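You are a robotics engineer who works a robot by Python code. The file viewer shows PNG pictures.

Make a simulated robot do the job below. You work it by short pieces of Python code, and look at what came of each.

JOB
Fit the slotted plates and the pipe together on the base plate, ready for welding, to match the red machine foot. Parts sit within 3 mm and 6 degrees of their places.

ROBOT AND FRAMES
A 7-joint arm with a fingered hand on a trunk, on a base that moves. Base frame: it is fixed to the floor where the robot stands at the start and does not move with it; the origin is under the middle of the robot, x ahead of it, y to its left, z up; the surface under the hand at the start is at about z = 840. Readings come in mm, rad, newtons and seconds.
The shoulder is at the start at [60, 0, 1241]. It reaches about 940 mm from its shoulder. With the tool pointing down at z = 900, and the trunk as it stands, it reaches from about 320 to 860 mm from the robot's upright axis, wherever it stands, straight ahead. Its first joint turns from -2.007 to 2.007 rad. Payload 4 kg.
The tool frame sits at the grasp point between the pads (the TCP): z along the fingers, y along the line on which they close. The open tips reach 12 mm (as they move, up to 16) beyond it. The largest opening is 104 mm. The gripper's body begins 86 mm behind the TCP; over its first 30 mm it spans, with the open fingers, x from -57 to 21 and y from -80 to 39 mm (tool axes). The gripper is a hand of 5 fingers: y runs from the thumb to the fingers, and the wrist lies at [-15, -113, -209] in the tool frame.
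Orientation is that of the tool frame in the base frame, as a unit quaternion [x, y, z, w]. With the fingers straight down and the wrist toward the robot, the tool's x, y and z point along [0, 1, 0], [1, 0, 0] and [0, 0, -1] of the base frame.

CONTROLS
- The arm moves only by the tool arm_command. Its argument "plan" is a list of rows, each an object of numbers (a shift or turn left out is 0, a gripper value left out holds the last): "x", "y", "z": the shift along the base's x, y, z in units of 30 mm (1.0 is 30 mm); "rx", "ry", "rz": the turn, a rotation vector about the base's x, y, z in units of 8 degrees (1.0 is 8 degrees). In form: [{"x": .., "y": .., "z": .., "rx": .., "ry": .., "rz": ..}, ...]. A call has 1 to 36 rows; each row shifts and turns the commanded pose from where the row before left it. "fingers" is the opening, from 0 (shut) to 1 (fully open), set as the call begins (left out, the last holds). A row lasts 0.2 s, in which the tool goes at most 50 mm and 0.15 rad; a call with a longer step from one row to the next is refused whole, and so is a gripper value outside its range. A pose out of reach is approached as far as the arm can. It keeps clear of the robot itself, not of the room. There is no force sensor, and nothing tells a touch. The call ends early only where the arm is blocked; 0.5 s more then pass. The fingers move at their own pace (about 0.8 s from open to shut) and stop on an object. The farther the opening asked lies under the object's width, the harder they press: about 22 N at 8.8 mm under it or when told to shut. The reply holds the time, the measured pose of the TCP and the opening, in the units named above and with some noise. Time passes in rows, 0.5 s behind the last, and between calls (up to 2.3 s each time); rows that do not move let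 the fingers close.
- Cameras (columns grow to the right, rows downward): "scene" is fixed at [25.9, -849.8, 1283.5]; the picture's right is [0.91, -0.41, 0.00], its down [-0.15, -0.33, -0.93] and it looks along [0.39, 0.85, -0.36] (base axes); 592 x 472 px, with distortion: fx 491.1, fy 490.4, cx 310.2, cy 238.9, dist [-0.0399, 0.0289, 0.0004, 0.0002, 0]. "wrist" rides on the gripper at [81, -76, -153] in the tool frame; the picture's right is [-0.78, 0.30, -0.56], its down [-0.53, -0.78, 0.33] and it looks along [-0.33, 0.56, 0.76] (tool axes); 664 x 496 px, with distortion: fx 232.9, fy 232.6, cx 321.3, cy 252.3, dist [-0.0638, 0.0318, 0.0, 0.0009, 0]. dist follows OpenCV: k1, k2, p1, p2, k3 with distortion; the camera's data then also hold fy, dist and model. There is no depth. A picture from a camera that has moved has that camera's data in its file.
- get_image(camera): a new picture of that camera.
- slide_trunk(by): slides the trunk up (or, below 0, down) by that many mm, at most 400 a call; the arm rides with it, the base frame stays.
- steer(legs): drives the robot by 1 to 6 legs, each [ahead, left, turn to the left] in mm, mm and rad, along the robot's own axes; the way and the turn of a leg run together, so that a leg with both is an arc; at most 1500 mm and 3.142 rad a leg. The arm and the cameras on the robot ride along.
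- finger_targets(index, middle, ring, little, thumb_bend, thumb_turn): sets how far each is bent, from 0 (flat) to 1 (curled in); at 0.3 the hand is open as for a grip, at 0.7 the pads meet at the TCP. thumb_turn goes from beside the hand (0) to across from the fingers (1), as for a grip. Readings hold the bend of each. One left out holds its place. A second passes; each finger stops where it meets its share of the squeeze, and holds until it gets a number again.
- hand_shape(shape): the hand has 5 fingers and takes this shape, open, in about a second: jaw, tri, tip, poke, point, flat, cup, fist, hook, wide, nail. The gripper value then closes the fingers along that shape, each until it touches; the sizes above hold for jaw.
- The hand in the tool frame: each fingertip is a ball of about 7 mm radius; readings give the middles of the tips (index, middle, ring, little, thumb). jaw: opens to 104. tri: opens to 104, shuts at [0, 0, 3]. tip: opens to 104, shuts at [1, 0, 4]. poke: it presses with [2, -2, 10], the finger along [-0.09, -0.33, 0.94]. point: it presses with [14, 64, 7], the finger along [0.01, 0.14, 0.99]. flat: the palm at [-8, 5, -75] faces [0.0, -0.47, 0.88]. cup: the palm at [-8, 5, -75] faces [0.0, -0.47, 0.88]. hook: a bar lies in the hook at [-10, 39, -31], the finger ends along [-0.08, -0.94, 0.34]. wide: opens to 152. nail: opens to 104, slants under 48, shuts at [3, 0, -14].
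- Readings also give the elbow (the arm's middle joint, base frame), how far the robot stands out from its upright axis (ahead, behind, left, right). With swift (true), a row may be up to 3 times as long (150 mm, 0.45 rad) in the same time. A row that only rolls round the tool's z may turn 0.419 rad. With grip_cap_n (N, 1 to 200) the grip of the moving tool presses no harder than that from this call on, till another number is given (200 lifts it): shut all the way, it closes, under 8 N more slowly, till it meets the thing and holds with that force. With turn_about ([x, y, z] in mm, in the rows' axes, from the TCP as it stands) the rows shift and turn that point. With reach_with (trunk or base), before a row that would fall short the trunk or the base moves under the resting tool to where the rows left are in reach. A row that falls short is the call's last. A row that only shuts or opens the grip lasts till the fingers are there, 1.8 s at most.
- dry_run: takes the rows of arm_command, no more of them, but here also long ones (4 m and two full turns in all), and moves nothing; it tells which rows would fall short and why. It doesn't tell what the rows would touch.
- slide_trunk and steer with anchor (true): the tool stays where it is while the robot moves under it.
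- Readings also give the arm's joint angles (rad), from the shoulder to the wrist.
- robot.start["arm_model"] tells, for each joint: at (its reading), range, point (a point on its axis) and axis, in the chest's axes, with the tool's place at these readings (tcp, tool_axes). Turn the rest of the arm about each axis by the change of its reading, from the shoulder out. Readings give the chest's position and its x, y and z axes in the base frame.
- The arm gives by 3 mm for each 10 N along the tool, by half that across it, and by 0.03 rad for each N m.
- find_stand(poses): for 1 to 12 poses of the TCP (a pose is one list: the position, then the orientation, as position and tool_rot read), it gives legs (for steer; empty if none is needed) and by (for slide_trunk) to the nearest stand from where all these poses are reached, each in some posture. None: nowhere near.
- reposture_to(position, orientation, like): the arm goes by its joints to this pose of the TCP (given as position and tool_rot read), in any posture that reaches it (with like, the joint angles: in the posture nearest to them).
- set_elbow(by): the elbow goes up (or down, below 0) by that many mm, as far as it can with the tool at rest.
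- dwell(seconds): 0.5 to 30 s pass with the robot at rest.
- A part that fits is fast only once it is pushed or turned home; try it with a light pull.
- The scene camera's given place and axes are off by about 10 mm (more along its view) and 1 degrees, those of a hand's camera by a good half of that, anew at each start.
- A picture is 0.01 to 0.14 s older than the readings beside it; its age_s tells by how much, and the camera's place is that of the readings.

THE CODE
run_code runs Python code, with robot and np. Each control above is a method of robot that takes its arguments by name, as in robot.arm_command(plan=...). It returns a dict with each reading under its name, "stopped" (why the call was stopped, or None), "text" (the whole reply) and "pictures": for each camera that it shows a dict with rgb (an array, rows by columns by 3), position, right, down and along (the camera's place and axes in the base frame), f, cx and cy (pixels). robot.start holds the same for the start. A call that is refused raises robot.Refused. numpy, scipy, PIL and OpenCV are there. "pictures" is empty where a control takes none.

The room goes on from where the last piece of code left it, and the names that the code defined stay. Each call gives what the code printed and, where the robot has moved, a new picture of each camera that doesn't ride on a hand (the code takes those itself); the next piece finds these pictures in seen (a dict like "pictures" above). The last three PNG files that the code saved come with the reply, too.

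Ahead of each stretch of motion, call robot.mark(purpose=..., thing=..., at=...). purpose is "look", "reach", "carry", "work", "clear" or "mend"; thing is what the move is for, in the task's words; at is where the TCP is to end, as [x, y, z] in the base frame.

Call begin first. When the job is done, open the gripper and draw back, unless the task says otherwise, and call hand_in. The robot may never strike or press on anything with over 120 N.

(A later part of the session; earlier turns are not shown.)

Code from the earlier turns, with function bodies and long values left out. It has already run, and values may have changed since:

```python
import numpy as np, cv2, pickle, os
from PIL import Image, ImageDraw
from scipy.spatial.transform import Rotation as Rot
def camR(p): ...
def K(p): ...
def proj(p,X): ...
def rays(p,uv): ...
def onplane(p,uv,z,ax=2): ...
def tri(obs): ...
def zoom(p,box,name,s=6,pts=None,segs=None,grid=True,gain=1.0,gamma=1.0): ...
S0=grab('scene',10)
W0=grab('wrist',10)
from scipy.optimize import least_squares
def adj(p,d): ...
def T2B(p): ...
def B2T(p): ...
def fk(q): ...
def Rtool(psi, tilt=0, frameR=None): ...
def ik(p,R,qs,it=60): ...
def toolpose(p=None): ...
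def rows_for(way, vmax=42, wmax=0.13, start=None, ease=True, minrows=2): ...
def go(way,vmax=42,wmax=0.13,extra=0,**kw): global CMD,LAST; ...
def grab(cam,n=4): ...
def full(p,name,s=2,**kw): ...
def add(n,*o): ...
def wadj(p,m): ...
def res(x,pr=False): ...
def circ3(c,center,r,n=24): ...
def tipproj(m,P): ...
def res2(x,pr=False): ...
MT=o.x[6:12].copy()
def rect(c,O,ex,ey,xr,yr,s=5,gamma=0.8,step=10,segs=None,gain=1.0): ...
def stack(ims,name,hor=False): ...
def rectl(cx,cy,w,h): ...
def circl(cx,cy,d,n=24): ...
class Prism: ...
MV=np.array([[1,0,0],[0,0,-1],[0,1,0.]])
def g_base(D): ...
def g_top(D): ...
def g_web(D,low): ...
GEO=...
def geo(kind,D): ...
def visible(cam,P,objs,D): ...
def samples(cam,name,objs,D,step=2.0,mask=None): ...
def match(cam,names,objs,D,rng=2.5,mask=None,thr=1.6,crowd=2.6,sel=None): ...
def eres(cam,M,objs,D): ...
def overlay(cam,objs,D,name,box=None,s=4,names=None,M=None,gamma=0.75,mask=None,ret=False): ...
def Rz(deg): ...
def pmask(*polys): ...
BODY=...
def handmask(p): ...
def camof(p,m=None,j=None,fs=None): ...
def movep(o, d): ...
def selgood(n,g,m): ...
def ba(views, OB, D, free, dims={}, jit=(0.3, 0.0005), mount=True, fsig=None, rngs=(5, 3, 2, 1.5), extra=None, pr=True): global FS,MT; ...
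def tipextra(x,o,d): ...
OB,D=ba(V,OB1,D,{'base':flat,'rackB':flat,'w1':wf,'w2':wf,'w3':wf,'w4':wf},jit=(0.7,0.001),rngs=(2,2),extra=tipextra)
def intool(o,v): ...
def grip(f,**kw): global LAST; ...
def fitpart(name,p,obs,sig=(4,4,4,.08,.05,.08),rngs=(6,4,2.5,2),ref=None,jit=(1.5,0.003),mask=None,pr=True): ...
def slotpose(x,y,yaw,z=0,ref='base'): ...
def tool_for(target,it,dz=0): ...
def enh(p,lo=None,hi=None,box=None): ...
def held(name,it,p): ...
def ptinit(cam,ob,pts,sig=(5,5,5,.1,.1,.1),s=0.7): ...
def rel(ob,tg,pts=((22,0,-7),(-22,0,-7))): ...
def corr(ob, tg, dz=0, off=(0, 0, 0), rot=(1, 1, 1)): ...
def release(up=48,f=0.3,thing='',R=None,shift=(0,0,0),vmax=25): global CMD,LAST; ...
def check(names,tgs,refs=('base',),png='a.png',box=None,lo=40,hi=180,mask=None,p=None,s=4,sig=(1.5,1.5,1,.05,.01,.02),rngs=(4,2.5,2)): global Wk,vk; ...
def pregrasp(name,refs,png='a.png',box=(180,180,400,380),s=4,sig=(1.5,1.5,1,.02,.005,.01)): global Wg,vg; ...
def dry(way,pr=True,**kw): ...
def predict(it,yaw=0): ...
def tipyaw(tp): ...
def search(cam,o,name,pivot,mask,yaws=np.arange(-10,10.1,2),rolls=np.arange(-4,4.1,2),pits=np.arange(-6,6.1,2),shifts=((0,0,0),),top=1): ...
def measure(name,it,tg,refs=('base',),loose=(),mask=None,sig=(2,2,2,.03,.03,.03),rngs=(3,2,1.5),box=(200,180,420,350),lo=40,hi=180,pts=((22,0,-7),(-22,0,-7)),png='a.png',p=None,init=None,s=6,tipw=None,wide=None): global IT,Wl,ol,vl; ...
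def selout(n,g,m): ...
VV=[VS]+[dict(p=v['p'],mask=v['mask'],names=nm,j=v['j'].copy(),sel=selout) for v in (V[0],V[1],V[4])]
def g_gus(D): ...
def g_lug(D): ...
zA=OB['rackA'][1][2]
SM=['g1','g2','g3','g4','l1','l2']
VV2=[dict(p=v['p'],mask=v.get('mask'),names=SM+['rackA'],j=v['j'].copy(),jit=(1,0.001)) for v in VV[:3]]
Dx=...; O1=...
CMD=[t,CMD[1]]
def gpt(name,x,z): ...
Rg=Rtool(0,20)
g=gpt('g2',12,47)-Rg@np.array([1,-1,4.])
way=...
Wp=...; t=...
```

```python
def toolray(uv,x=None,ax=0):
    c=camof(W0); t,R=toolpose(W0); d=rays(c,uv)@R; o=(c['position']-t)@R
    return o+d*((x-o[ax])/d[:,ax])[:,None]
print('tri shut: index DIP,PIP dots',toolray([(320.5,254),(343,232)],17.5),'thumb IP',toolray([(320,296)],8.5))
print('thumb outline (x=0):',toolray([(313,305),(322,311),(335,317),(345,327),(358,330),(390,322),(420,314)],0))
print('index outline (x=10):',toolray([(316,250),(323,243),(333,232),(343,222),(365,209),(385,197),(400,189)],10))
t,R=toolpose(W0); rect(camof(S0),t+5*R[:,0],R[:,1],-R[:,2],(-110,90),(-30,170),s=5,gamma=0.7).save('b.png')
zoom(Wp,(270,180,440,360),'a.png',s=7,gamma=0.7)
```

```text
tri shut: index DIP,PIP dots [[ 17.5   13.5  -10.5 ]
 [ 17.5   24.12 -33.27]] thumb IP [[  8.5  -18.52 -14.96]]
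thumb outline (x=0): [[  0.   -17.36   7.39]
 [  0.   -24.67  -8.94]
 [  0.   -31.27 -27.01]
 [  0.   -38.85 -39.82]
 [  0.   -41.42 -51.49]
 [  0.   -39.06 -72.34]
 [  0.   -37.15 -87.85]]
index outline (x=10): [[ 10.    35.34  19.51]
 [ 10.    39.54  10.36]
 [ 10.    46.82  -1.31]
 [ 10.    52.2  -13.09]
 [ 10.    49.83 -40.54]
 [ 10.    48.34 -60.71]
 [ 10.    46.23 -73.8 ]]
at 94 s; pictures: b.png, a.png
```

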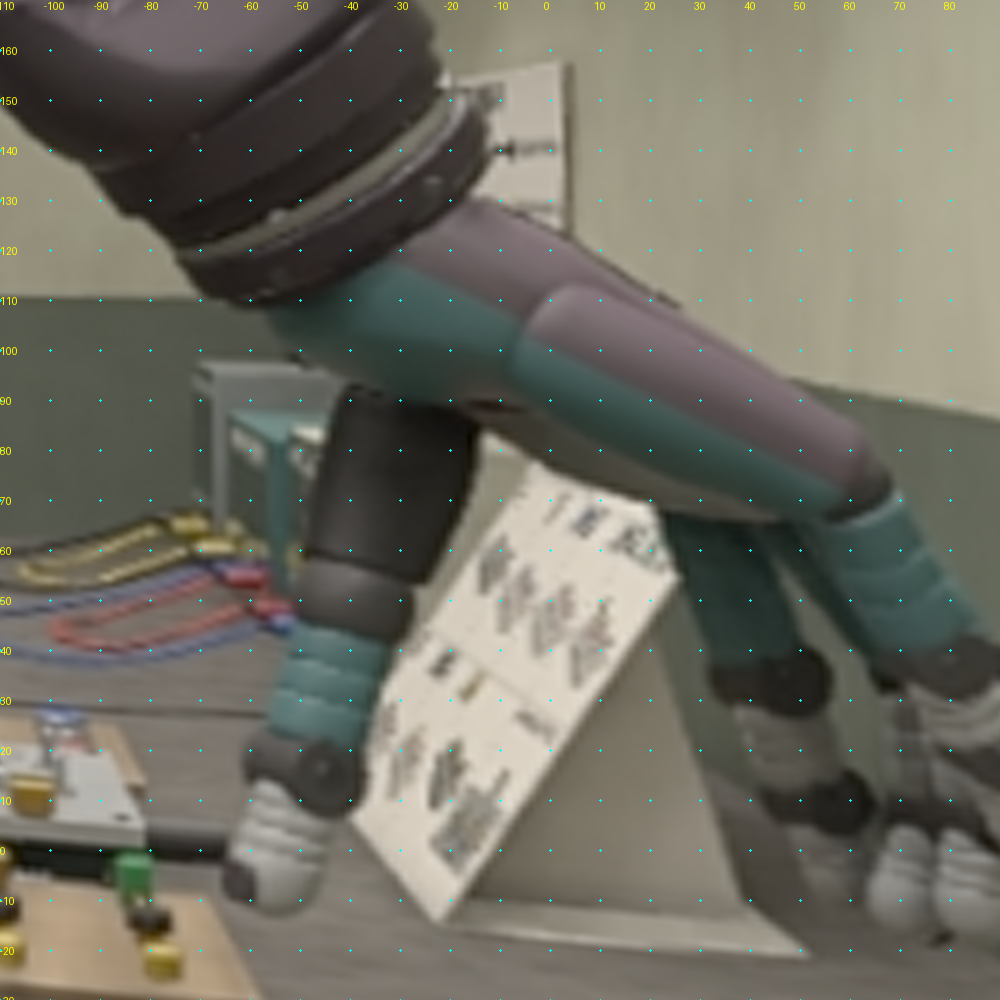

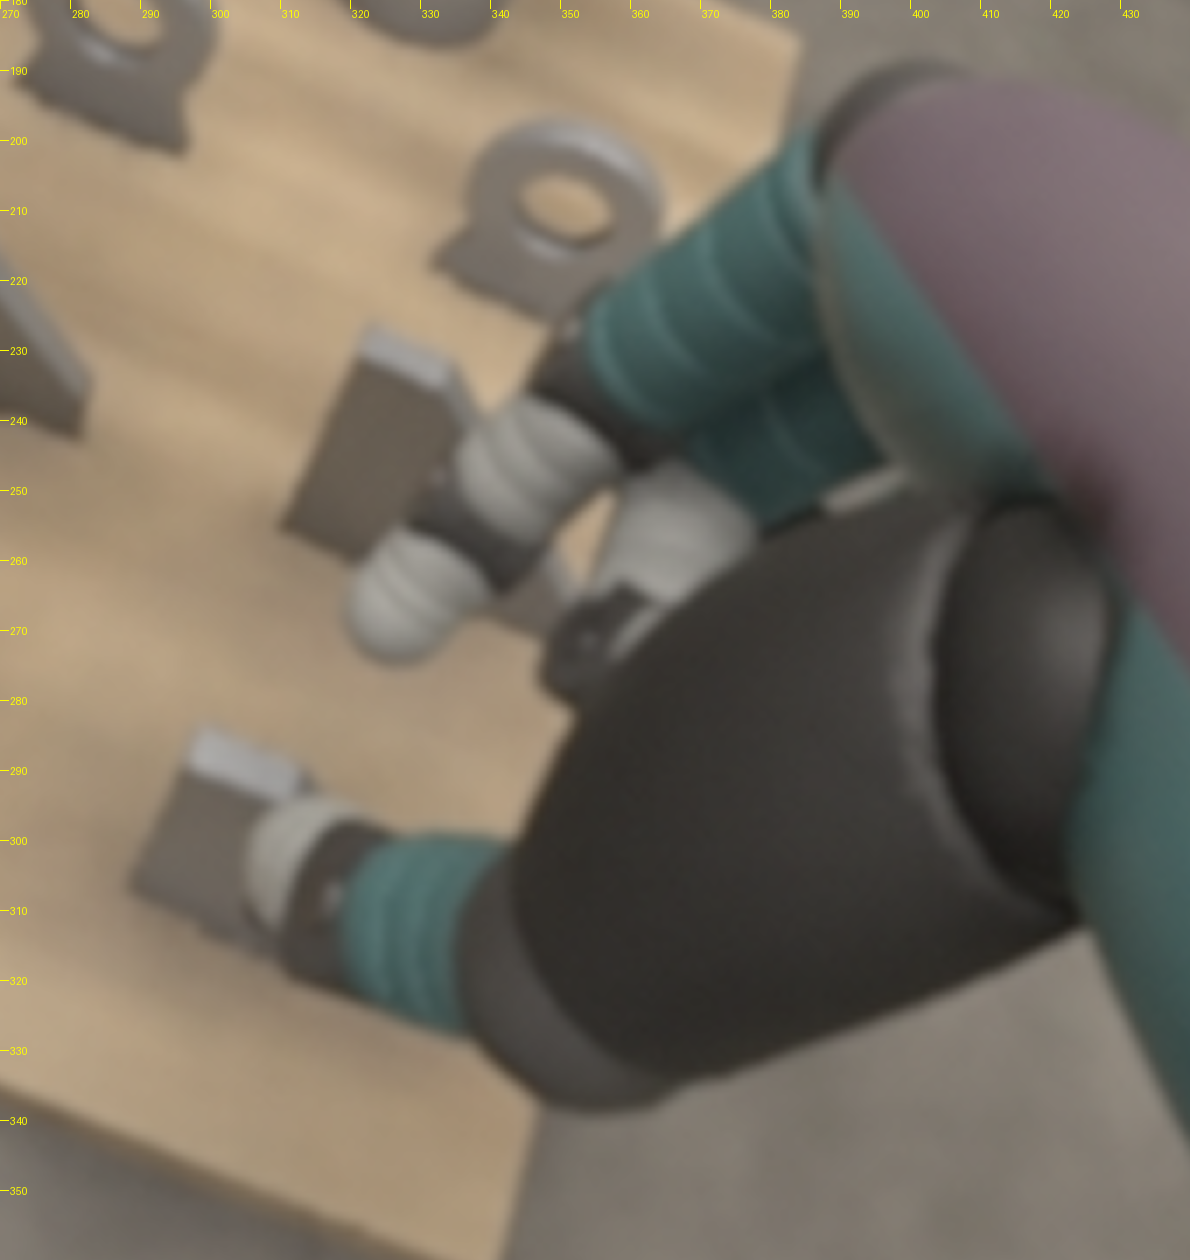

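```python
def handmask(p):
    tp=tipproj(MT,p['tips']); m=pmask(BODY,[(388,188),(345,212),(338,228),(345,262),(342,280),(332,305),(330,335),(350,350),(375,345),(425,318)]) if p['read'].get('shape')=='tip' else pmask(BODY,[(388,188),(345,206),(335,222),(350,240),(372,252),(348,275),(335,305),(330,335),(350,350),(375,345),(425,318)])
    for i,k in (((0,(350,232)),) if p['read'].get('shape')=='tip' else ((0,(345,222)),(1,(362,232)))):
        cv2.line(m,tuple(int(round(v)) for v in tp[i]),k,1,23)
    cv2.line(m,tuple(int(round(v)) for v in tp[4]),(345,315),1,23)
    q=tp[4]+[10,6]; cv2.line(m,tuple(int(v) for v in q),(345,320),1,28)
    return m
for n in ('rbase','rtop'): pass
def selgood(n,g,m):
    lab=g.lab[m['I']]
    if n=='rbase': return (lab[:,1]==1)&np.isin(lab[:,0],(0,2,3,4,5))
    if n=='rtop': return (lab[:,1]==1)&(lab[:,0]==0)
    if n.startswith('rack') or n in('base','top'): return lab[:,1]==1
    return np.ones(len(lab),bool)
vp=dict(p=Wp,mask=handmask(Wp),names=['rackA','rbase','rtop']+SM); ba([vp],OB,D,{},jit=(2,0.004),mount=False,rngs=(4,2.5),pr=False)
o,Dx=ba(VV2+[vp],OB,D,{n:[1,1,.1,0.01,0,.01] for n in SM},dims=dict(gL=1,gH=1,gtop=1,gtoe=2,lR=.5,lh=1,lD=1,lw=1),jit=(2,0.004),mount=False,rngs=(2,1.5))
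overlay(vp['cam'],o,Dx,'a.png',box=(165,105,400,365),s=5,names=SM+['rackA'],mask=vp['mask'])
```

```text
view 0 {'g1': 21, 'g2': 33, 'g3': 31, 'g4': 58, 'l1': 21, 'l2': 32, 'rackA': 258} med 0.10 [ 0.32  0.82 -0.56] [-0.   -0.01  0.01]
 view 1 {'g1': 32, 'g2': 33, 'g3': 21, 'g4': 22, 'l1': 19, 'rackA': 202} med 0.10 [ 0.99 -0.87 -0.54] [-0.01 -0.03 -0.02]
 view 2 {'g3': 26, 'g4': 28, 'l1': 13, 'l2': 13, 'rackA': 148} med 0.10 [-0.73 -0.5  -1.11] [ 0.05  0.02 -0.02]
 view 3 {'rackA': 205, 'rbase': 223, 'rtop': 217, 'g1': 80, 'g2': 40, 'g3': 71, 'g4': 39, 'l1': 57, 'l2': 29} med 0.11 [ 0.54 -0.49  0.42] [-0.01 -0.03 -0.05]
  g1 [ 329.97 -201.17  854.95] zyx [89.91  0.   -0.02] sd [0.42 0.21 0.1  0.28 0.   0.32]
  g2 [ 329.96 -290.76  854.95] zyx [89.82 -0.   -0.08] sd [0.37 0.2  0.1  0.29 0.   0.34]
  g3 [ 400.05 -201.11  854.94] zyx [89.87 -0.   -0.22] sd [0.4  0.23 0.1  0.32 0.   0.35]
  g4 [ 399.99 -290.97  854.95] zyx [89.76 -0.   -0.15] sd [0.37 0.21 0.1  0.31 0.   0.33]
  l1 [ 469.89 -200.83  854.94] zyx [89.98  0.   -0.04] sd [0.29 0.29 0.1  0.43 0.   0.48]
  l2 [ 470.01 -290.75  854.94] zyx [90.08  0.   -0.07] sd [0.45 0.3  0.1  0.44 0.   0.48]
{'gL': (np.float64(51.95), np.float64(0.66)), 'gH': (np.float64(55.97), np.float64(0.36)), 'gtop': (np.float64(13.64), np.float64(0.36)), 'gtoe': (np.float64(13.62), np.float64(0.93)), 'lR': (np.float64(18.39), np.float64(0.24)), 'lh': (np.float64(28.31), np.float64(0.36)), 'lD': (np.float64(19.29), np.float64(0.67)), 'lw': (np.float64(37.02), np.float64(0.87))}
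at 94 s; pictures: a.png
```

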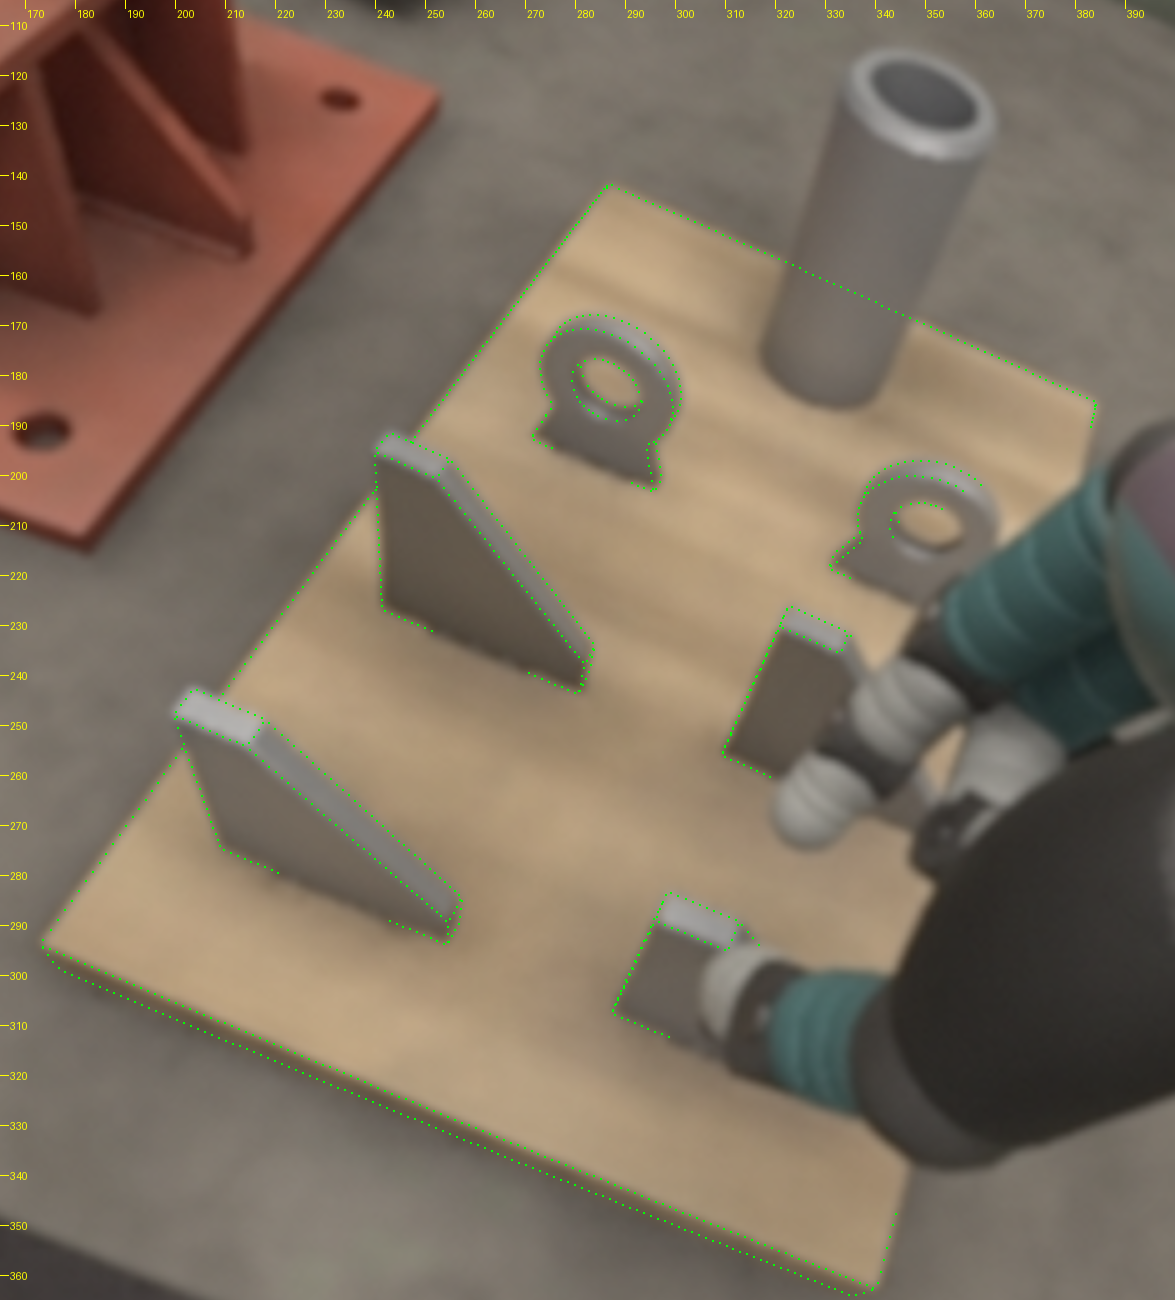

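```python
for n in SM: OB[n]=o[n]
PIN=np.array([-0.5,-1,3.3])
t,R=intool(OB['g2'],vp)[2:]; d=gpt('g2',10,44)-(t+R@PIN); print(B2T(d))
r=go([(CMD[0]+d*[1,1,0.3],CMD[1]),(CMD[0]+d,CMD[1])],vmax=12)
IT=pregrasp('g2',['rackA','g1','g3','l1'],png='b.png',box=(240,220,380,350),s=6); print('pinch at',(PIN-IT[0])@IT[1])
r=grip(0,grip_cap_n=10)
Wb=grab('wrist',4); zoom(Wb,(260,220,400,350),'a.png',s=8,gamma=0.7)
```

```text
[  0.87   2.26 -33.84]
rows 5 stopped None | err [-0.52 -0.54 -1.07] [ 0.08 -0.27  0.01] | at [ 331.22 -279.43  902.45] grip 19.8 q [1.749, 1.096, -0.239, 1.602, 0.997, 1.124, -2.217]
 view 0 {'rackA': 236, 'g1': 101, 'g3': 86, 'l1': 60, 'g2': 52} med 0.07 [ 0.08 -1.4  -1.21] [0.01 0.11 0.11]
  g2 [ 330.02 -291.14  854.94] zyx [89.7  0.  -0.1] sd [0.22 0.53 0.91 0.43 0.24 0.5 ]
in tool [-25.69  -1.15  39.73] [[0.939, 0.007, 0.343], [0.007, -1.0, 0.001], [0.343, 0.002, -0.939]]
pinch at [11.15 -0.02 42.86]
grip 3.3 [[0.9, 4.9, 4.0], [-9.3, -3.6, -52.5], [-25.7, -6.0, -61.4], [-35.7, -7.5, -65.7], [-0.4, -11.1, 2.4]] [0.7, 0.97, 0.98, 0.99, 0.67, 1.0] stopped None at [ 331.3  -279.33  902.39] t 96.7
at 97 s; pictures: scene, b.png, a.png
```

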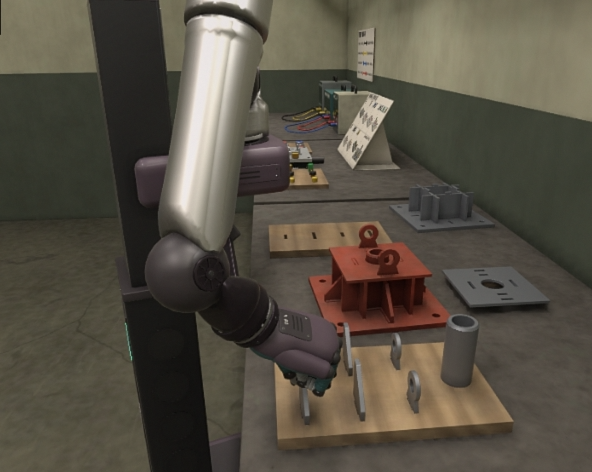

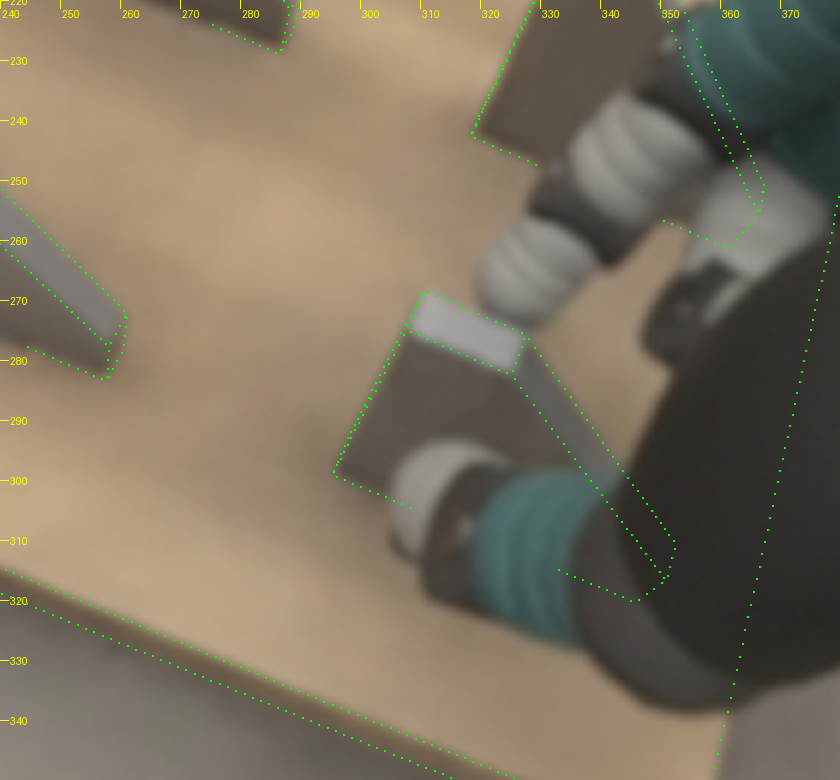

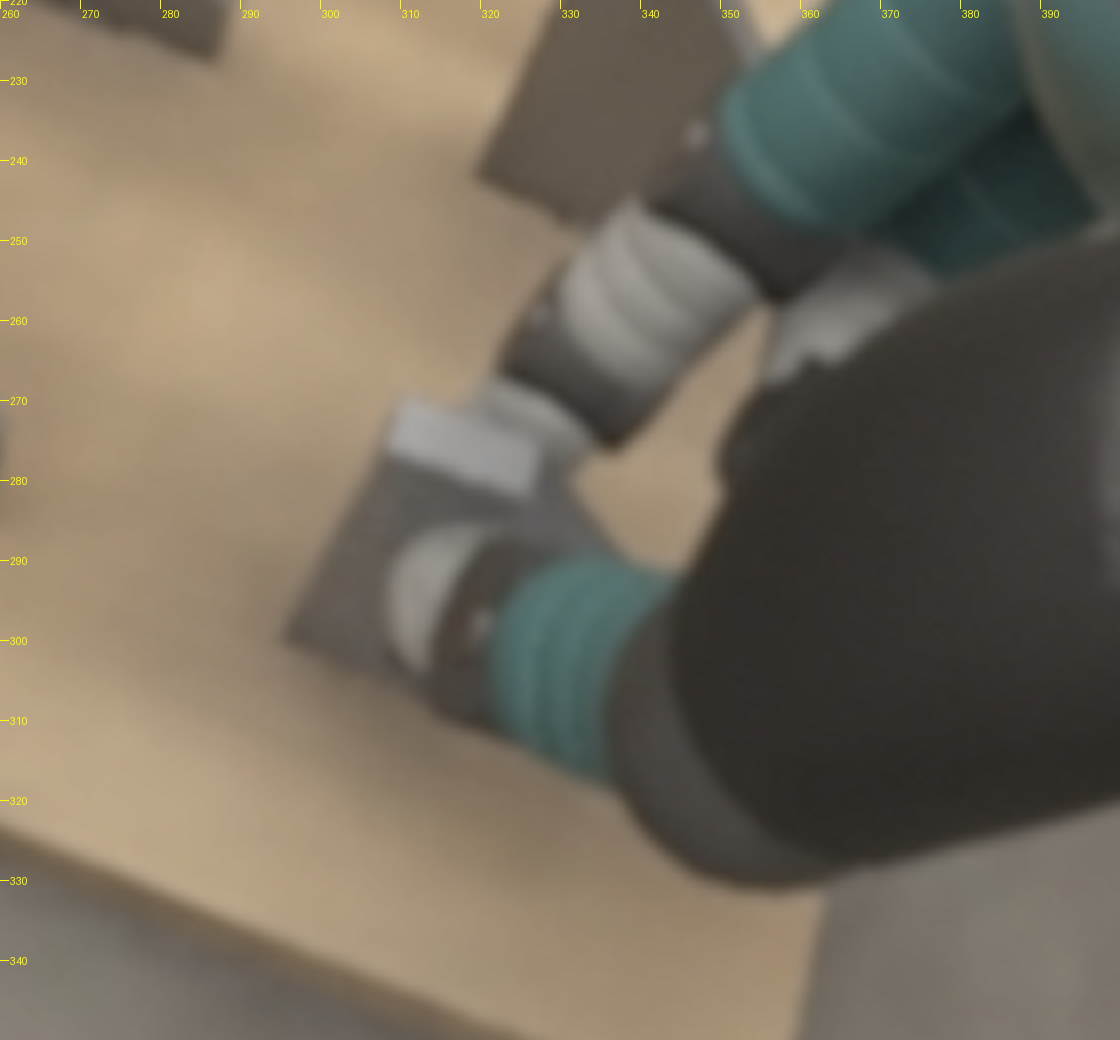

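```python
M_TIP=pmask(BODY,[(388,190),(350,226),(338,241),(328,250),(320,262),(318,268),(333,277),(340,278),(346,276),(345,290),(332,287),(322,283),(310,285),(305,295),(308,305),(316,314),(334,322),(343,331),(358,335),(425,318)])
GP=((12,0,-7.8),(-12,0,-7.8),(26,0,56))
TG=slotpose(0,-71.8,90)
o,v=fitpart('g2',Wb,OB,sig=(.5,.5,.3,.03,.01,.03),rngs=(2,1.5),ref=['rackA','g1','g3','l1'],mask=M_TIP); IT=v['it']; print('tips in part',(Wb['tips'][[0,4]]-IT[0])@IT[1])
p0=CMD[0].copy(); R0=CMD[1]; pe,Re=tool_for((TG[0]-7*TG[1][:,0],TG[1]),IT,22)
way=[(p0+[0,0,18],R0),(p0+T2B([12,14,80]),R0),(T2B([470,-60,1055]),Rtool(2,20)),(T2B([640,180,1040]),Rtool(4,20)),(pe+T2B([-8,-50,35]),Re),(pe,Re)]
if dry(way,vmax=40):
    robot.mark(purpose='carry',thing='slotted plate (first gusset)',at=tool_for(TG,IT,0)[0].round().tolist())
    r=go(way,vmax=40); print(r['fingertips'])
    Wc=grab('wrist',6); zoom(enh(Wc,20,150),(240,220,400,370),'a.png',s=8,gamma=0.8); full(Wc,'b.png',s=1.5,gamma=0.8)
```

```text
view 0 {'g2': 52, 'rackA': 240, 'g1': 102, 'g3': 86, 'l1': 60} med 0.08 [ 0.01 -1.29 -1.33] [-0.01  0.09  0.08]
  g2 [ 329.79 -291.07  854.94] zyx [90.67 -0.22  0.15] sd [0.24 0.43 0.3  0.57 0.36 1.25]
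  in tool [-25.65  -1.45  39.6 ] [[0.941, -0.008, 0.339], [-0.01, -1.0, 0.006], [0.339, -0.009, -0.941]]
tips in part [[12.85 -6.23 42.53]
 [11.25  9.8  43.5 ]]
26 every row is in reach
rows 26 stopped None | err [-1.08  0.97 -0.48] [ 0.11 -0.15 -0.24] | at [781.91 424.37 914.24] grip 4.1 q [-0.279, 1.105, -0.19, 1.487, 2.546, 0.216, -1.897]
[[0.9, 4.9, 4.0], [-8.6, -2.7, -58.2], [-25.2, -4.0, -65.9], [-37.2, -4.9, -70.8], [0.2, -9.2, 2.8]]
at 103 s; pictures: scene, a.png, b.png
```

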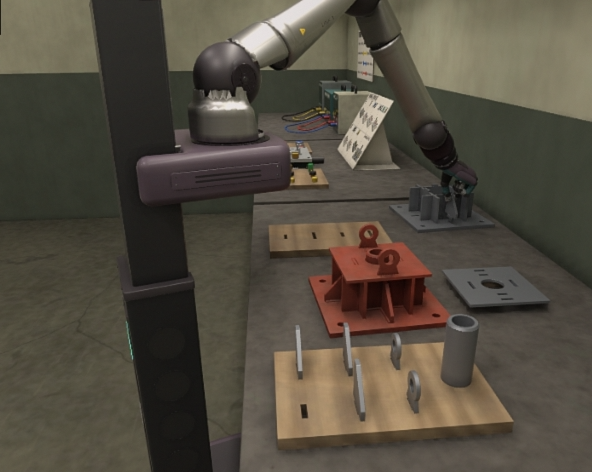

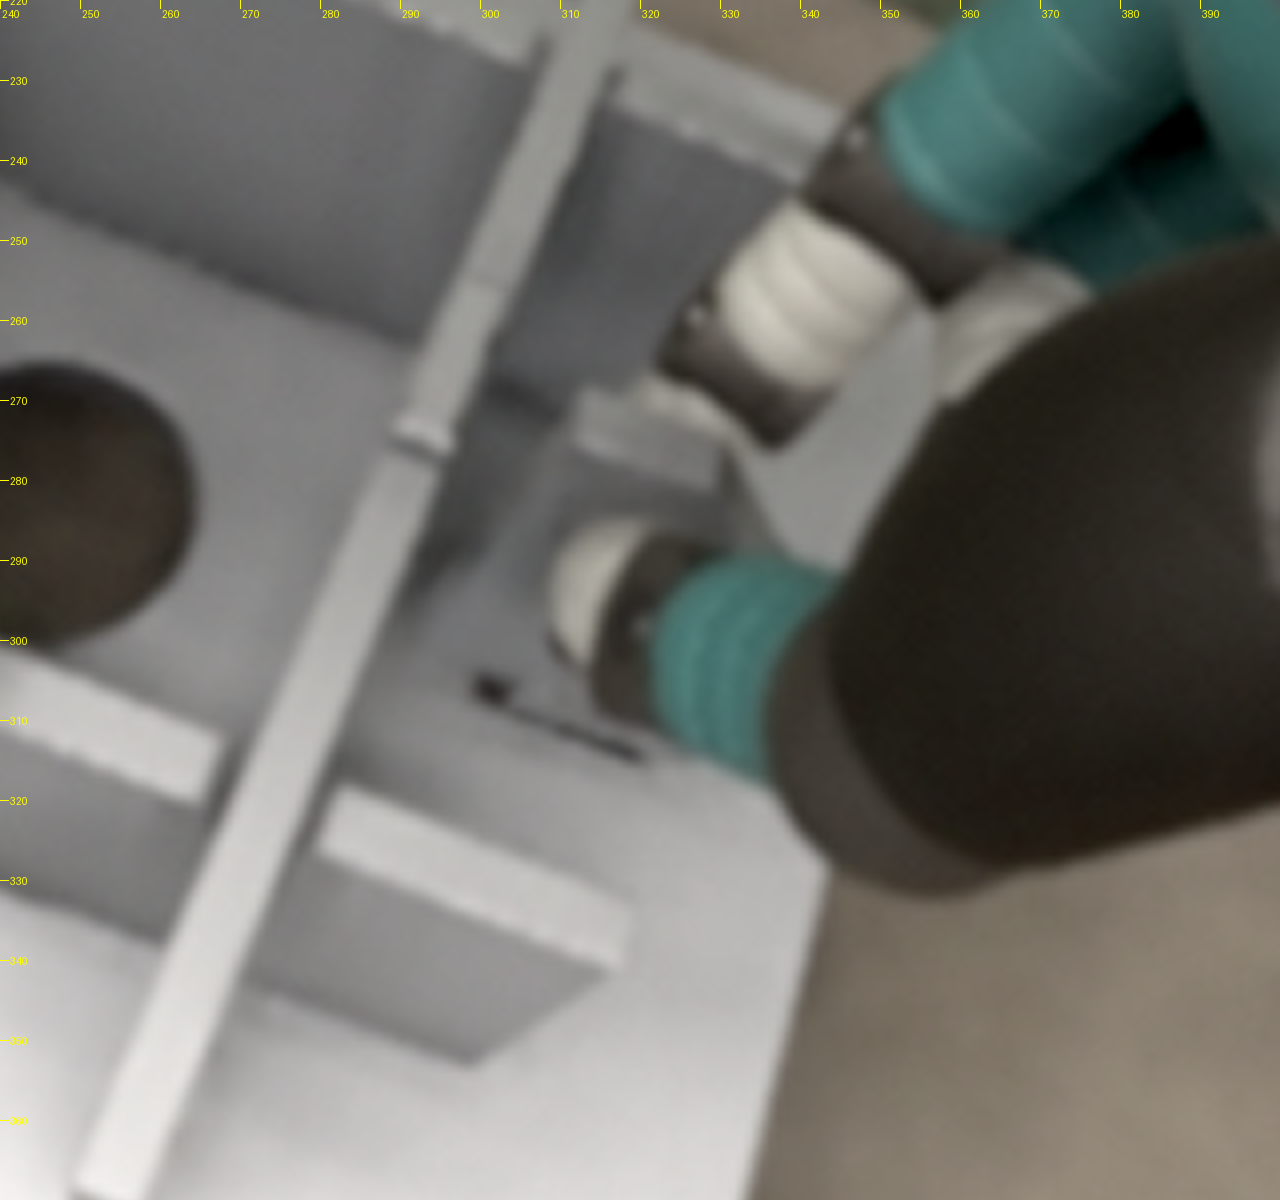

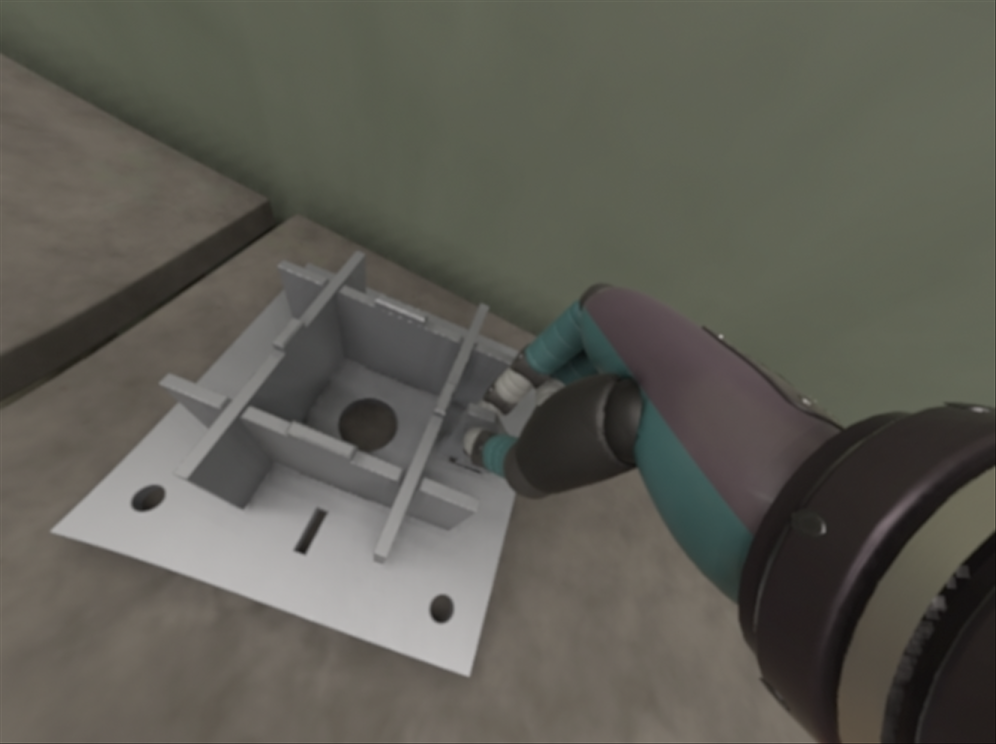

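```python
Wc=grab('wrist',16); Sc=grab('scene',16)
def measure2(name,it,tg,refs=('base','w1','w2','w3','w4'),mask=None,pin=PIN,sig=(1.0,0.7,1.0,.08,.1,.1),rngs=(2.5,2,1.5),box=(280,255,350,325),pts=GP,p=None,init=None,wide=None,lo=None,hi=None,s=12,thr=0.7,png='a.png',ptsig=0.4):
    # small part in a pinch: pose = turn about the pinch point plus a small shift
    global IT,Wl,vl,ol
    Wl=p or grab('wrist',12); mask=M_TIP if mask is None else mask
    o=dict(OB); o[name]=held(name,it,Wl)
    vl=dict(p=Wl,mask=mask,names=list(refs)); ba([vl],o,D,{},jit=(2,0.004),mount=False,rngs=(4,2.5,1.5),pr=False)
    _,_,t,Rl=intool(o[name],vl); k=o[name][0]; P0,R0=t+Rl@it[0],Rl@it[1]; piv=t+Rl@pin; cam=vl['cam']; o[name]=(k,P0,R0)
    def pose(x):
        dR=R0@Rot.from_rotvec(x[3:]).as_matrix()@R0.T; return (k,piv+dR@(P0-piv)+R0@x[:3],dR@R0)
    x=np.zeros(6); sg=np.array(sig)
    def pres(x):
        if not init: return np.zeros(0)
        _,p_,R_=pose(x); return (proj(cam,np.array([a for a,b in init],float)@R_.T+p_)-np.array([b for a,b in init])).ravel()/ptsig
    if init: x=least_squares(lambda x:np.r_[pres(x),x/sg],x,x_scale=sg).x; print('pt res',(pres(x)*ptsig).round(1))
    elif wide is not None:
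        q=search(cam,o,name,piv,mask,**wide); x[3:]=Rot.from_matrix(R0.T@q[2]).as_rotvec(); x[:3]=(q[1]-pose(x)[1])@R0
    for rng in rngs:
        o[name]=pose(x); M=match(cam,[name],o,D,rng,mask,thr=thr,crowd=2.2)
        for m in M.values(): m['w']=np.minimum(1,m['w']*2)
        def f(x):
            e=eres(cam,M,{name:pose(x)},D)/0.35; return np.r_[np.sign(e)*np.sqrt(np.log1p(e*e)),pres(x),x/sg]
        q=least_squares(f,x,x_scale=sg); x=q.x
    o[name]=pose(x); vl['M']=M; ol=o; C=np.linalg.inv(q.jac.T@q.jac)
    Jt=np.array([(pose(x+np.eye(6)[i]*1e-4)[1]-o[name][1])@R0/1e-4 for i in range(6)]).T
    print('n',len(M[name]['I']),'x',x*[1,1,1,57.3,57.3,57.3],'sd',np.sqrt(np.diag(C))*[1,1,1,57.3,57.3,57.3],'sd at tab',np.sqrt(np.diag(Jt@C@Jt.T)),'jit',B2T(vl['j'][:3]))
    rel(o[name],tg,pts); IT=intool(o[name],vl)[:2]; print('tips in part',((Wl['tips'][[0,4]]-IT[0])@IT[1]).round(1).tolist())
    e=enh(cam,lo,hi,box); im1=overlay(e,o,D,png,box=box,s=s,gamma=0.9,M=M,ret=True); zoom(e,box,png,s=s,gamma=0.9); stack([Image.open(png).copy(),im1],png,True)
    return o[name]
IT0=IT
WG=dict(yaws=np.arange(-12,12.1,2),rolls=np.arange(-8,8.1,2),pits=np.arange(-10,10.1,2),shifts=[(0,0,0),(0,-1,0)])
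ob=measure2('g2',IT0,TG,p=Wc,wide=WG,lo=55,hi=115)
overlay(enh(camof(Sc),20,130),ol,D,'b.png',box=(415,170,480,232),s=14,names=['g2','w2','w1'])
```

```text
search [(np.float64(0.0433), -2.0, 4.0, -4.0, (0, 0, 0)), (np.float64(0.0428), 0.0, 6.0, -4.0, (0, 0, 0)), (np.float64(0.0426), 0.0, 4.0, -4.0, (0, 0, 0))]
n 39 x [-0.36 -0.05  1.28  4.26 -5.43  3.11] sd [0.16 0.4  0.75 0.29 1.12 1.2 ] sd at tab [0.9  0.32 0.79] jit [-1.97 -1.25 -0.69]
part vs place: shift [-3.17  5.2  21.46] turn [ 3.97 -5.55  2.88] | points [[-2.51, 6.32, 22.69], [-2.36, 5.2, 20.33], [-8.64, 2.41, 23.62]]
tips in part [[12.8, -6.4, 41.5], [12.6, 7.8, 41.3]]
at 103 s; pictures: a.png, b.png
```

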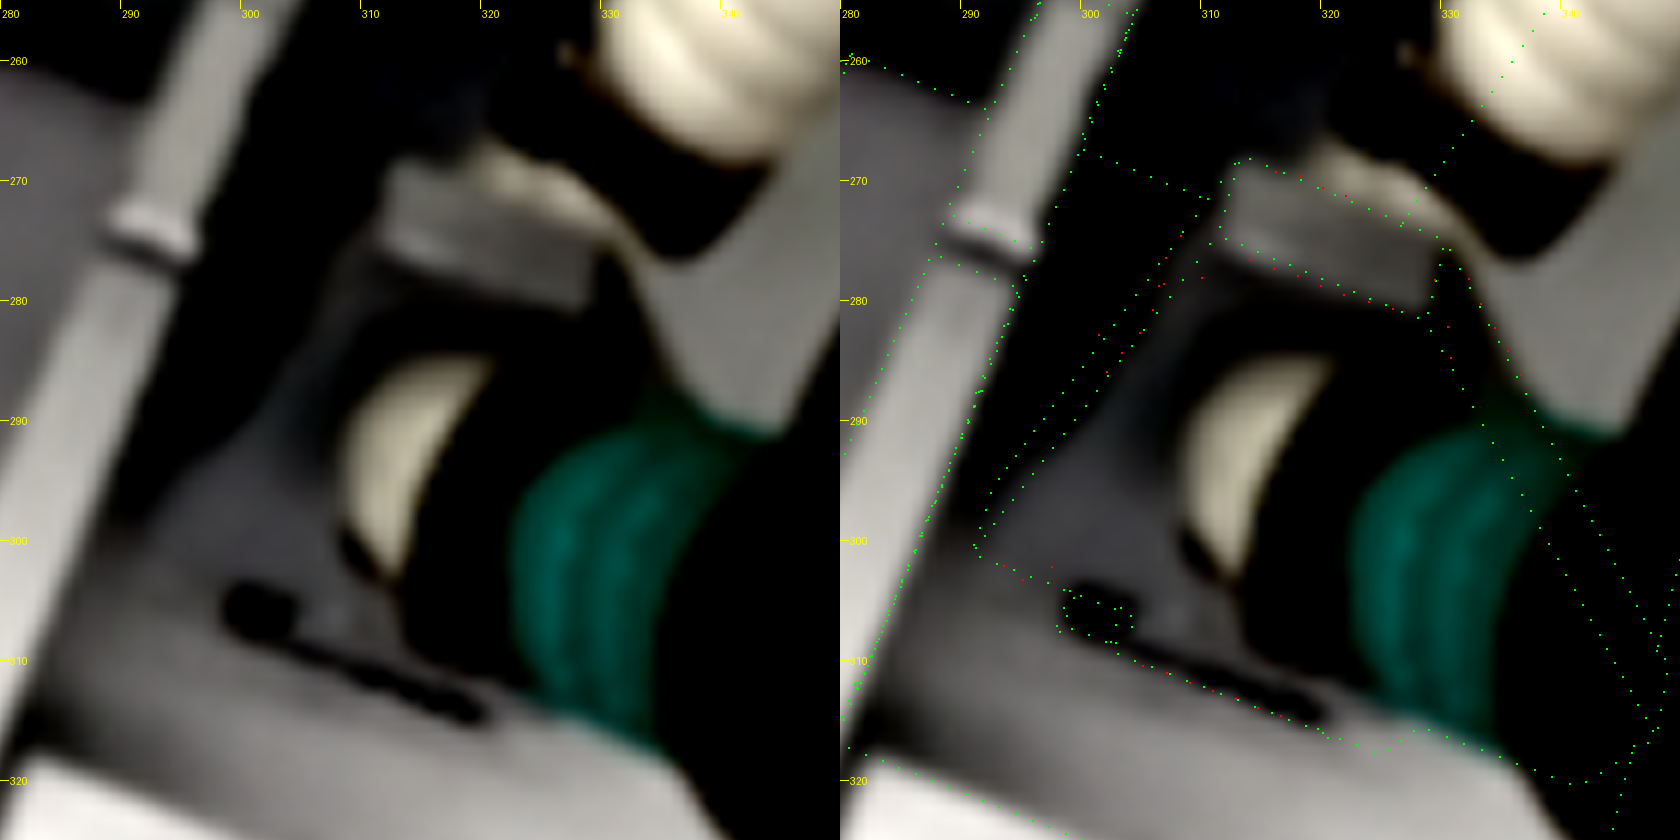

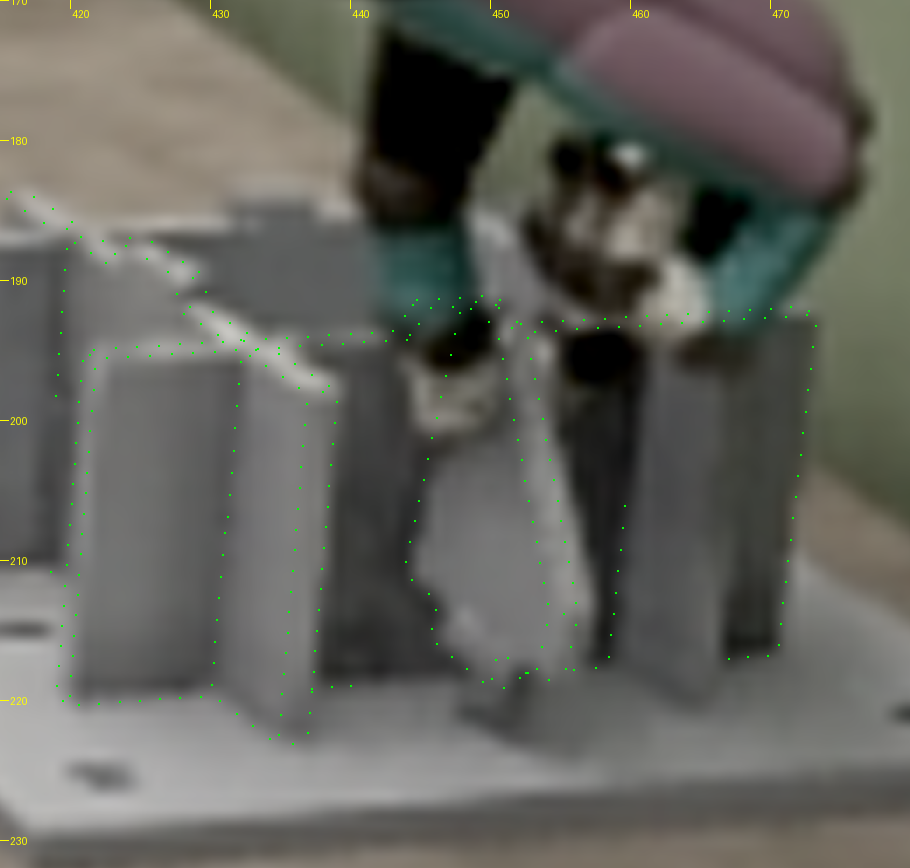

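```python
def smask(cS,t,Rl,tips):
    m=np.zeros((472,592),np.uint8)
    def ln(a,b,r):
        uv=proj(cS,t+np.array([a,b],float)@Rl.T); w=2*r*491/np.linalg.norm(t-cS['position'])+2
        cv2.line(m,tuple(np.round(uv[0]).astype(int).tolist()),tuple(np.round(uv[1]).astype(int).tolist()),1,int(np.ceil(w)))
    ln(tips[4],(0,-19,-15),9); ln((0,-19,-15),(0,-27,-60),12); ln(tips[0],(3,14,-10),8); ln((3,14,-10),(7,25,-35),9); ln((-10,10,-38),(-45,10,-45),18); ln((0,0,-70),(-30,-30,-110),42)
    return m
def measure2(name,it,tg,refs=('base','w1','w2','w3','w4'),mask=None,pin=PIN,sig=(1.0,0.7,1.0,.08,.1,.1),rngs=(2.5,2,1.5),box=(280,255,350,325),pts=GP,p=None,ps=None,init=None,wide=None,lo=None,hi=None,s=11,thr=0.7,png='a.png',ptsig=0.4,scene=True,sbox=None):
    global IT,Wl,Sl,vl,ol
    Wl=p or grab('wrist',12); mask=M_TIP if mask is None else mask
    o=dict(OB); o[name]=held(name,it,Wl)
    vl=dict(p=Wl,mask=mask,names=list(refs)); ba([vl],o,D,{},jit=(2,0.004),mount=False,rngs=(4,2.5,1.5),pr=False)
    _,_,t,Rl=intool(o[name],vl); k=o[name][0]; P0,R0=t+Rl@it[0],Rl@it[1]; piv=t+Rl@pin; cam=vl['cam']; o[name]=(k,P0,R0)
    if scene:
        Sl=ps or grab('scene',12); sm=smask(camof(Sl),t,Rl,Wl['tips']); vs=dict(p=Sl,mask=sm,names=list(refs)); ba([vs],o,D,{},jit=(0.01,0.001),mount=False,rngs=(1.5,1.2),pr=False); cs=vs['cam']
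    def pose(x):
        dR=R0@Rot.from_rotvec(x[3:]).as_matrix()@R0.T; return (k,piv+dR@(P0-piv)+R0@x[:3],dR@R0)
    x=np.zeros(6); sg=np.array(sig)
    def pres(x):
        if not init: return np.zeros(0)
        _,p_,R_=pose(x); return (proj(cam,np.array([a for a,b in init],float)@R_.T+p_)-np.array([b for a,b in init])).ravel()/ptsig
    if init: x=least_squares(lambda x:np.r_[pres(x),x/sg],x,x_scale=sg).x; print('pt res',(pres(x)*ptsig).round(1))
    elif wide is not None:
        q=search(cam,o,name,piv,mask,**wide); x[3:]=Rot.from_matrix(R0.T@q[2]).as_rotvec(); x[:3]=(q[1]-pose(x)[1])@R0
    for rng in rngs:
        o[name]=pose(x); M=match(cam,[name],o,D,rng,mask,thr=thr,crowd=2.2); Ms=match(cs,[name],o,D,1.2,sm,thr=2.5,crowd=1.3) if scene else {}
        for m in list(M.values())+list(Ms.values()): m['w']=np.minimum(1,m['w']*2)
        def f(x):
            ob_={name:pose(x)}; e=np.r_[eres(cam,M,ob_,D)/0.35,eres(cs,Ms,ob_,D)/0.3 if scene else []]; return np.r_[np.sign(e)*np.sqrt(np.log1p(e*e)),pres(x),x/sg]
        q=least_squares(f,x,x_scale=sg); x=q.x
    o[name]=pose(x); vl['M']=M; ol=o; C=np.linalg.inv(q.jac.T@q.jac)
    Jt=np.array([(pose(x+np.eye(6)[i]*1e-4)[1]-o[name][1])@R0/1e-4 for i in range(6)]).T
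    print('n',len(M[name]['I']),len(Ms[name]['I']) if name in Ms else 0,'x',x*[1,1,1,57.3,57.3,57.3],'sd',np.sqrt(np.diag(C))*[1,1,1,57.3,57.3,57.3],'sd at tab',np.sqrt(np.diag(Jt@C@Jt.T)),'jit',B2T(vl['j'][:3]))
    rel(o[name],tg,pts); IT=intool(o[name],vl)[:2]; print('tips in part',((Wl['tips'][[0,4]]-IT[0])@IT[1]).round(1).tolist())
    e=enh(cam,lo,hi,box); im1=overlay(e,o,D,png,box=box,s=s,gamma=0.9,M=M,ret=True); zoom(e,box,png,s=s,gamma=0.9); ims=[Image.open(png).copy(),im1]; stack(ims,png,True)
    if scene:
        c=proj(cs,o[name][1]+[0,0,25])[0].astype(int); overlay(enh(cs,20,130),o,D,'b.png',box=(c[0]-22,c[1]-22,c[0]+22,c[1]+22),s=14,names=[name],M=Ms)
    return o[name]
ob=measure2('g2',IT0,TG,p=Wc,ps=Sc,wide=WG,lo=45,hi=115)
```

```text
search [(np.float64(0.0433), -2.0, 4.0, -4.0, (0, 0, 0)), (np.float64(0.0428), 0.0, 6.0, -4.0, (0, 0, 0)), (np.float64(0.0426), 0.0, 4.0, -4.0, (0, 0, 0))]
n 28 24 x [-0.92 -0.06  1.07  4.27 -2.99  3.68] sd [0.19 0.29 0.57 0.23 0.88 0.72] sd at tab [0.7  0.26 0.66] jit [-1.97 -1.25 -0.69]
part vs place: shift [-5.6   5.05 21.59] turn [ 3.99 -3.1   3.44] | points [[-5.23, 6.3, 22.3], [-5.15, 4.91, 20.95], [-8.59, 2.58, 22.84]]
tips in part [[13.3, -6.4, 41.8], [13.3, 7.8, 41.6]]
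at 103 s; pictures: a.png, b.png
```

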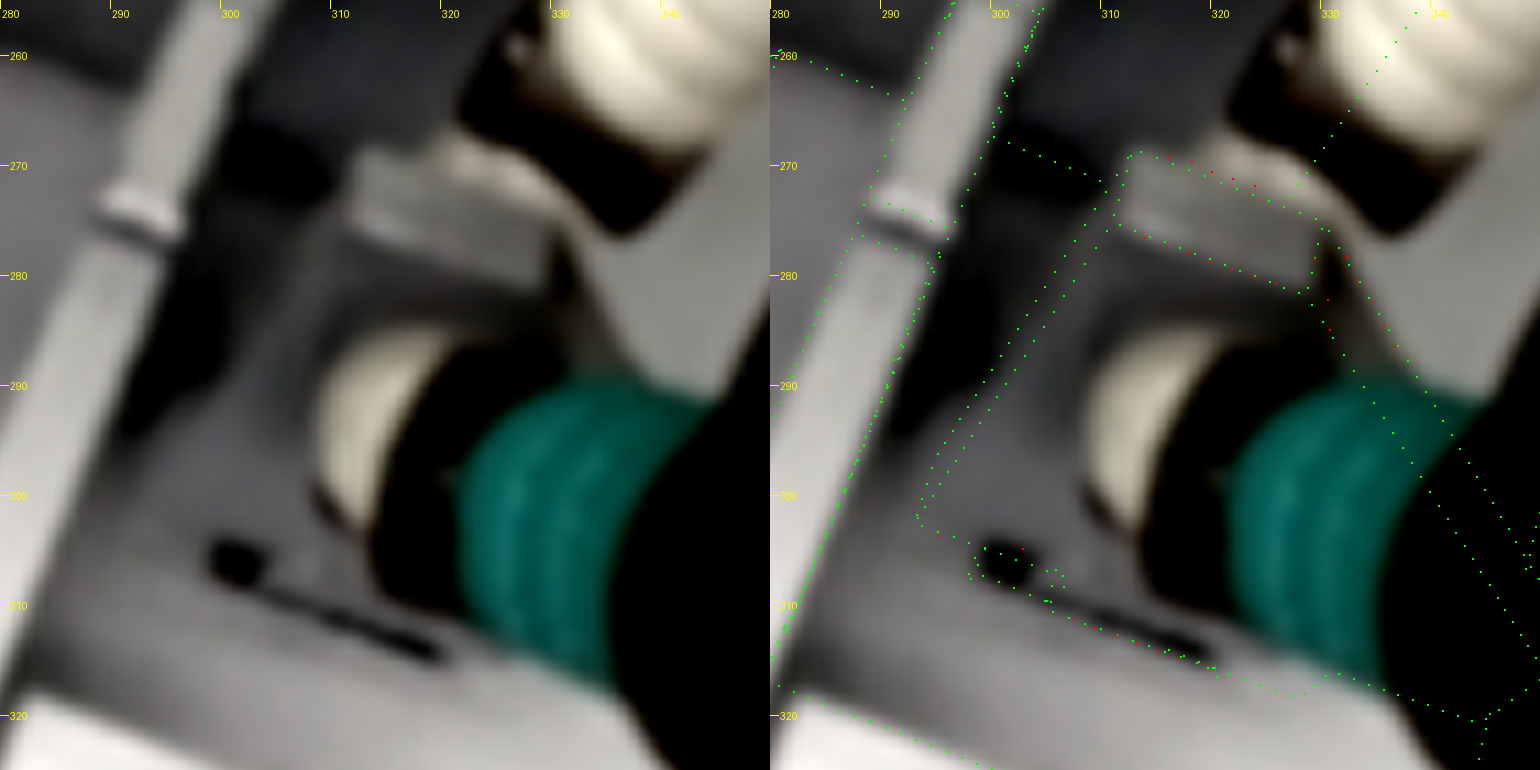

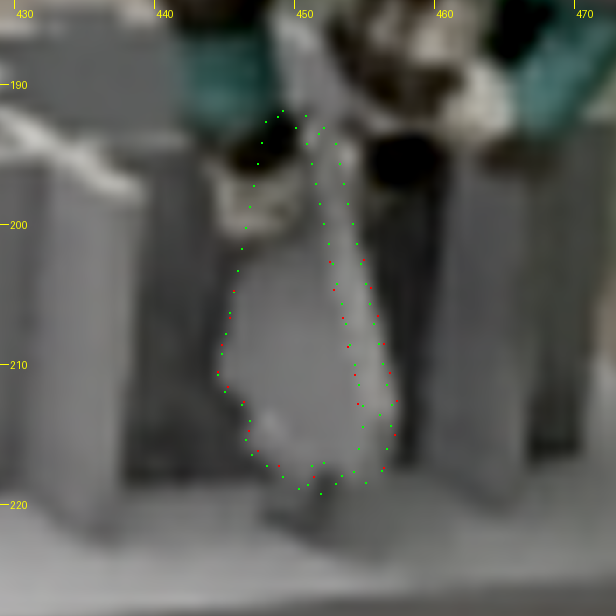

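```python
ob=measure2('g2',IT0,TG,p=Wc,ps=Sc,init=[((26,3,56),(311.3,275.7)),((26,-3,56),(312.7,268.7)),((12,3,56),(328.7,281.3)),((12,3,-7.5),(303.5,308.0))],rngs=(1.2,1.0),lo=45,hi=115,ptsig=0.3)
r=go([corr(ob,TG,14,(-2.5,0,0)),corr(ob,TG,10,(0,0,0))],vmax=4,wmax=0.03); print(r['fingertips'])
IT1=IT
ob=measure2('g2',IT1,TG,rngs=(2,1.5,1.2),lo=35,hi=115,sig=(.5,.5,.5,.03,.04,.04))
```

```text
pt res [-0.1 -0.1 -0.  -0.   0.1  0.2 -0.   0. ]
n 39 22 x [-0.26 -0.46  1.14  2.82 -5.05  5.42] sd [0.09 0.22 0.43 0.25 0.2  0.52] sd at tab [0.15 0.23 0.44] jit [-1.97 -1.25 -0.69]
part vs place: shift [-3.37  3.32 21.3 ] turn [ 2.53 -5.15  5.19] | points [[-2.78, 4.75, 22.44], [-2.59, 2.63, 20.24], [-8.49, 2.92, 23.4]]
tips in part [[12.5, -6.0, 41.5], [12.9, 8.2, 41.7]]
rows 8 stopped None | err [-0.91  0.39  0.45] [-0.04 -0.14 -0.13] | at [783.42 431.15 903.24] grip 4.1 q [-0.552, 1.197, -0.49, 1.461, 2.576, 0.187, -1.621]
[[0.9, 4.9, 4.0], [-8.6, -2.7, -58.2], [-25.2, -4.0, -65.9], [-37.2, -4.9, -70.8], [0.2, -9.2, 2.8]]
n 24 20 x [-0.15  0.01 -0.08 -0.07  0.34 -1.42] sd [0.21 0.2  0.34 0.23 0.78 0.63] sd at tab [0.65 0.24 0.41] jit [-0.59 -1.6  -1.79]
part vs place: shift [-2.07 -1.07 10.07] turn [-0.02  0.55 -1.4 ] | points [[-2.15, -1.36, 9.96], [-2.15, -0.78, 10.19], [-1.55, -1.68, 9.82]]
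tips in part [[12.8, -5.9, 41.6], [12.9, 8.2, 41.8]]
at 105 s; pictures: scene, a.png, b.png
```

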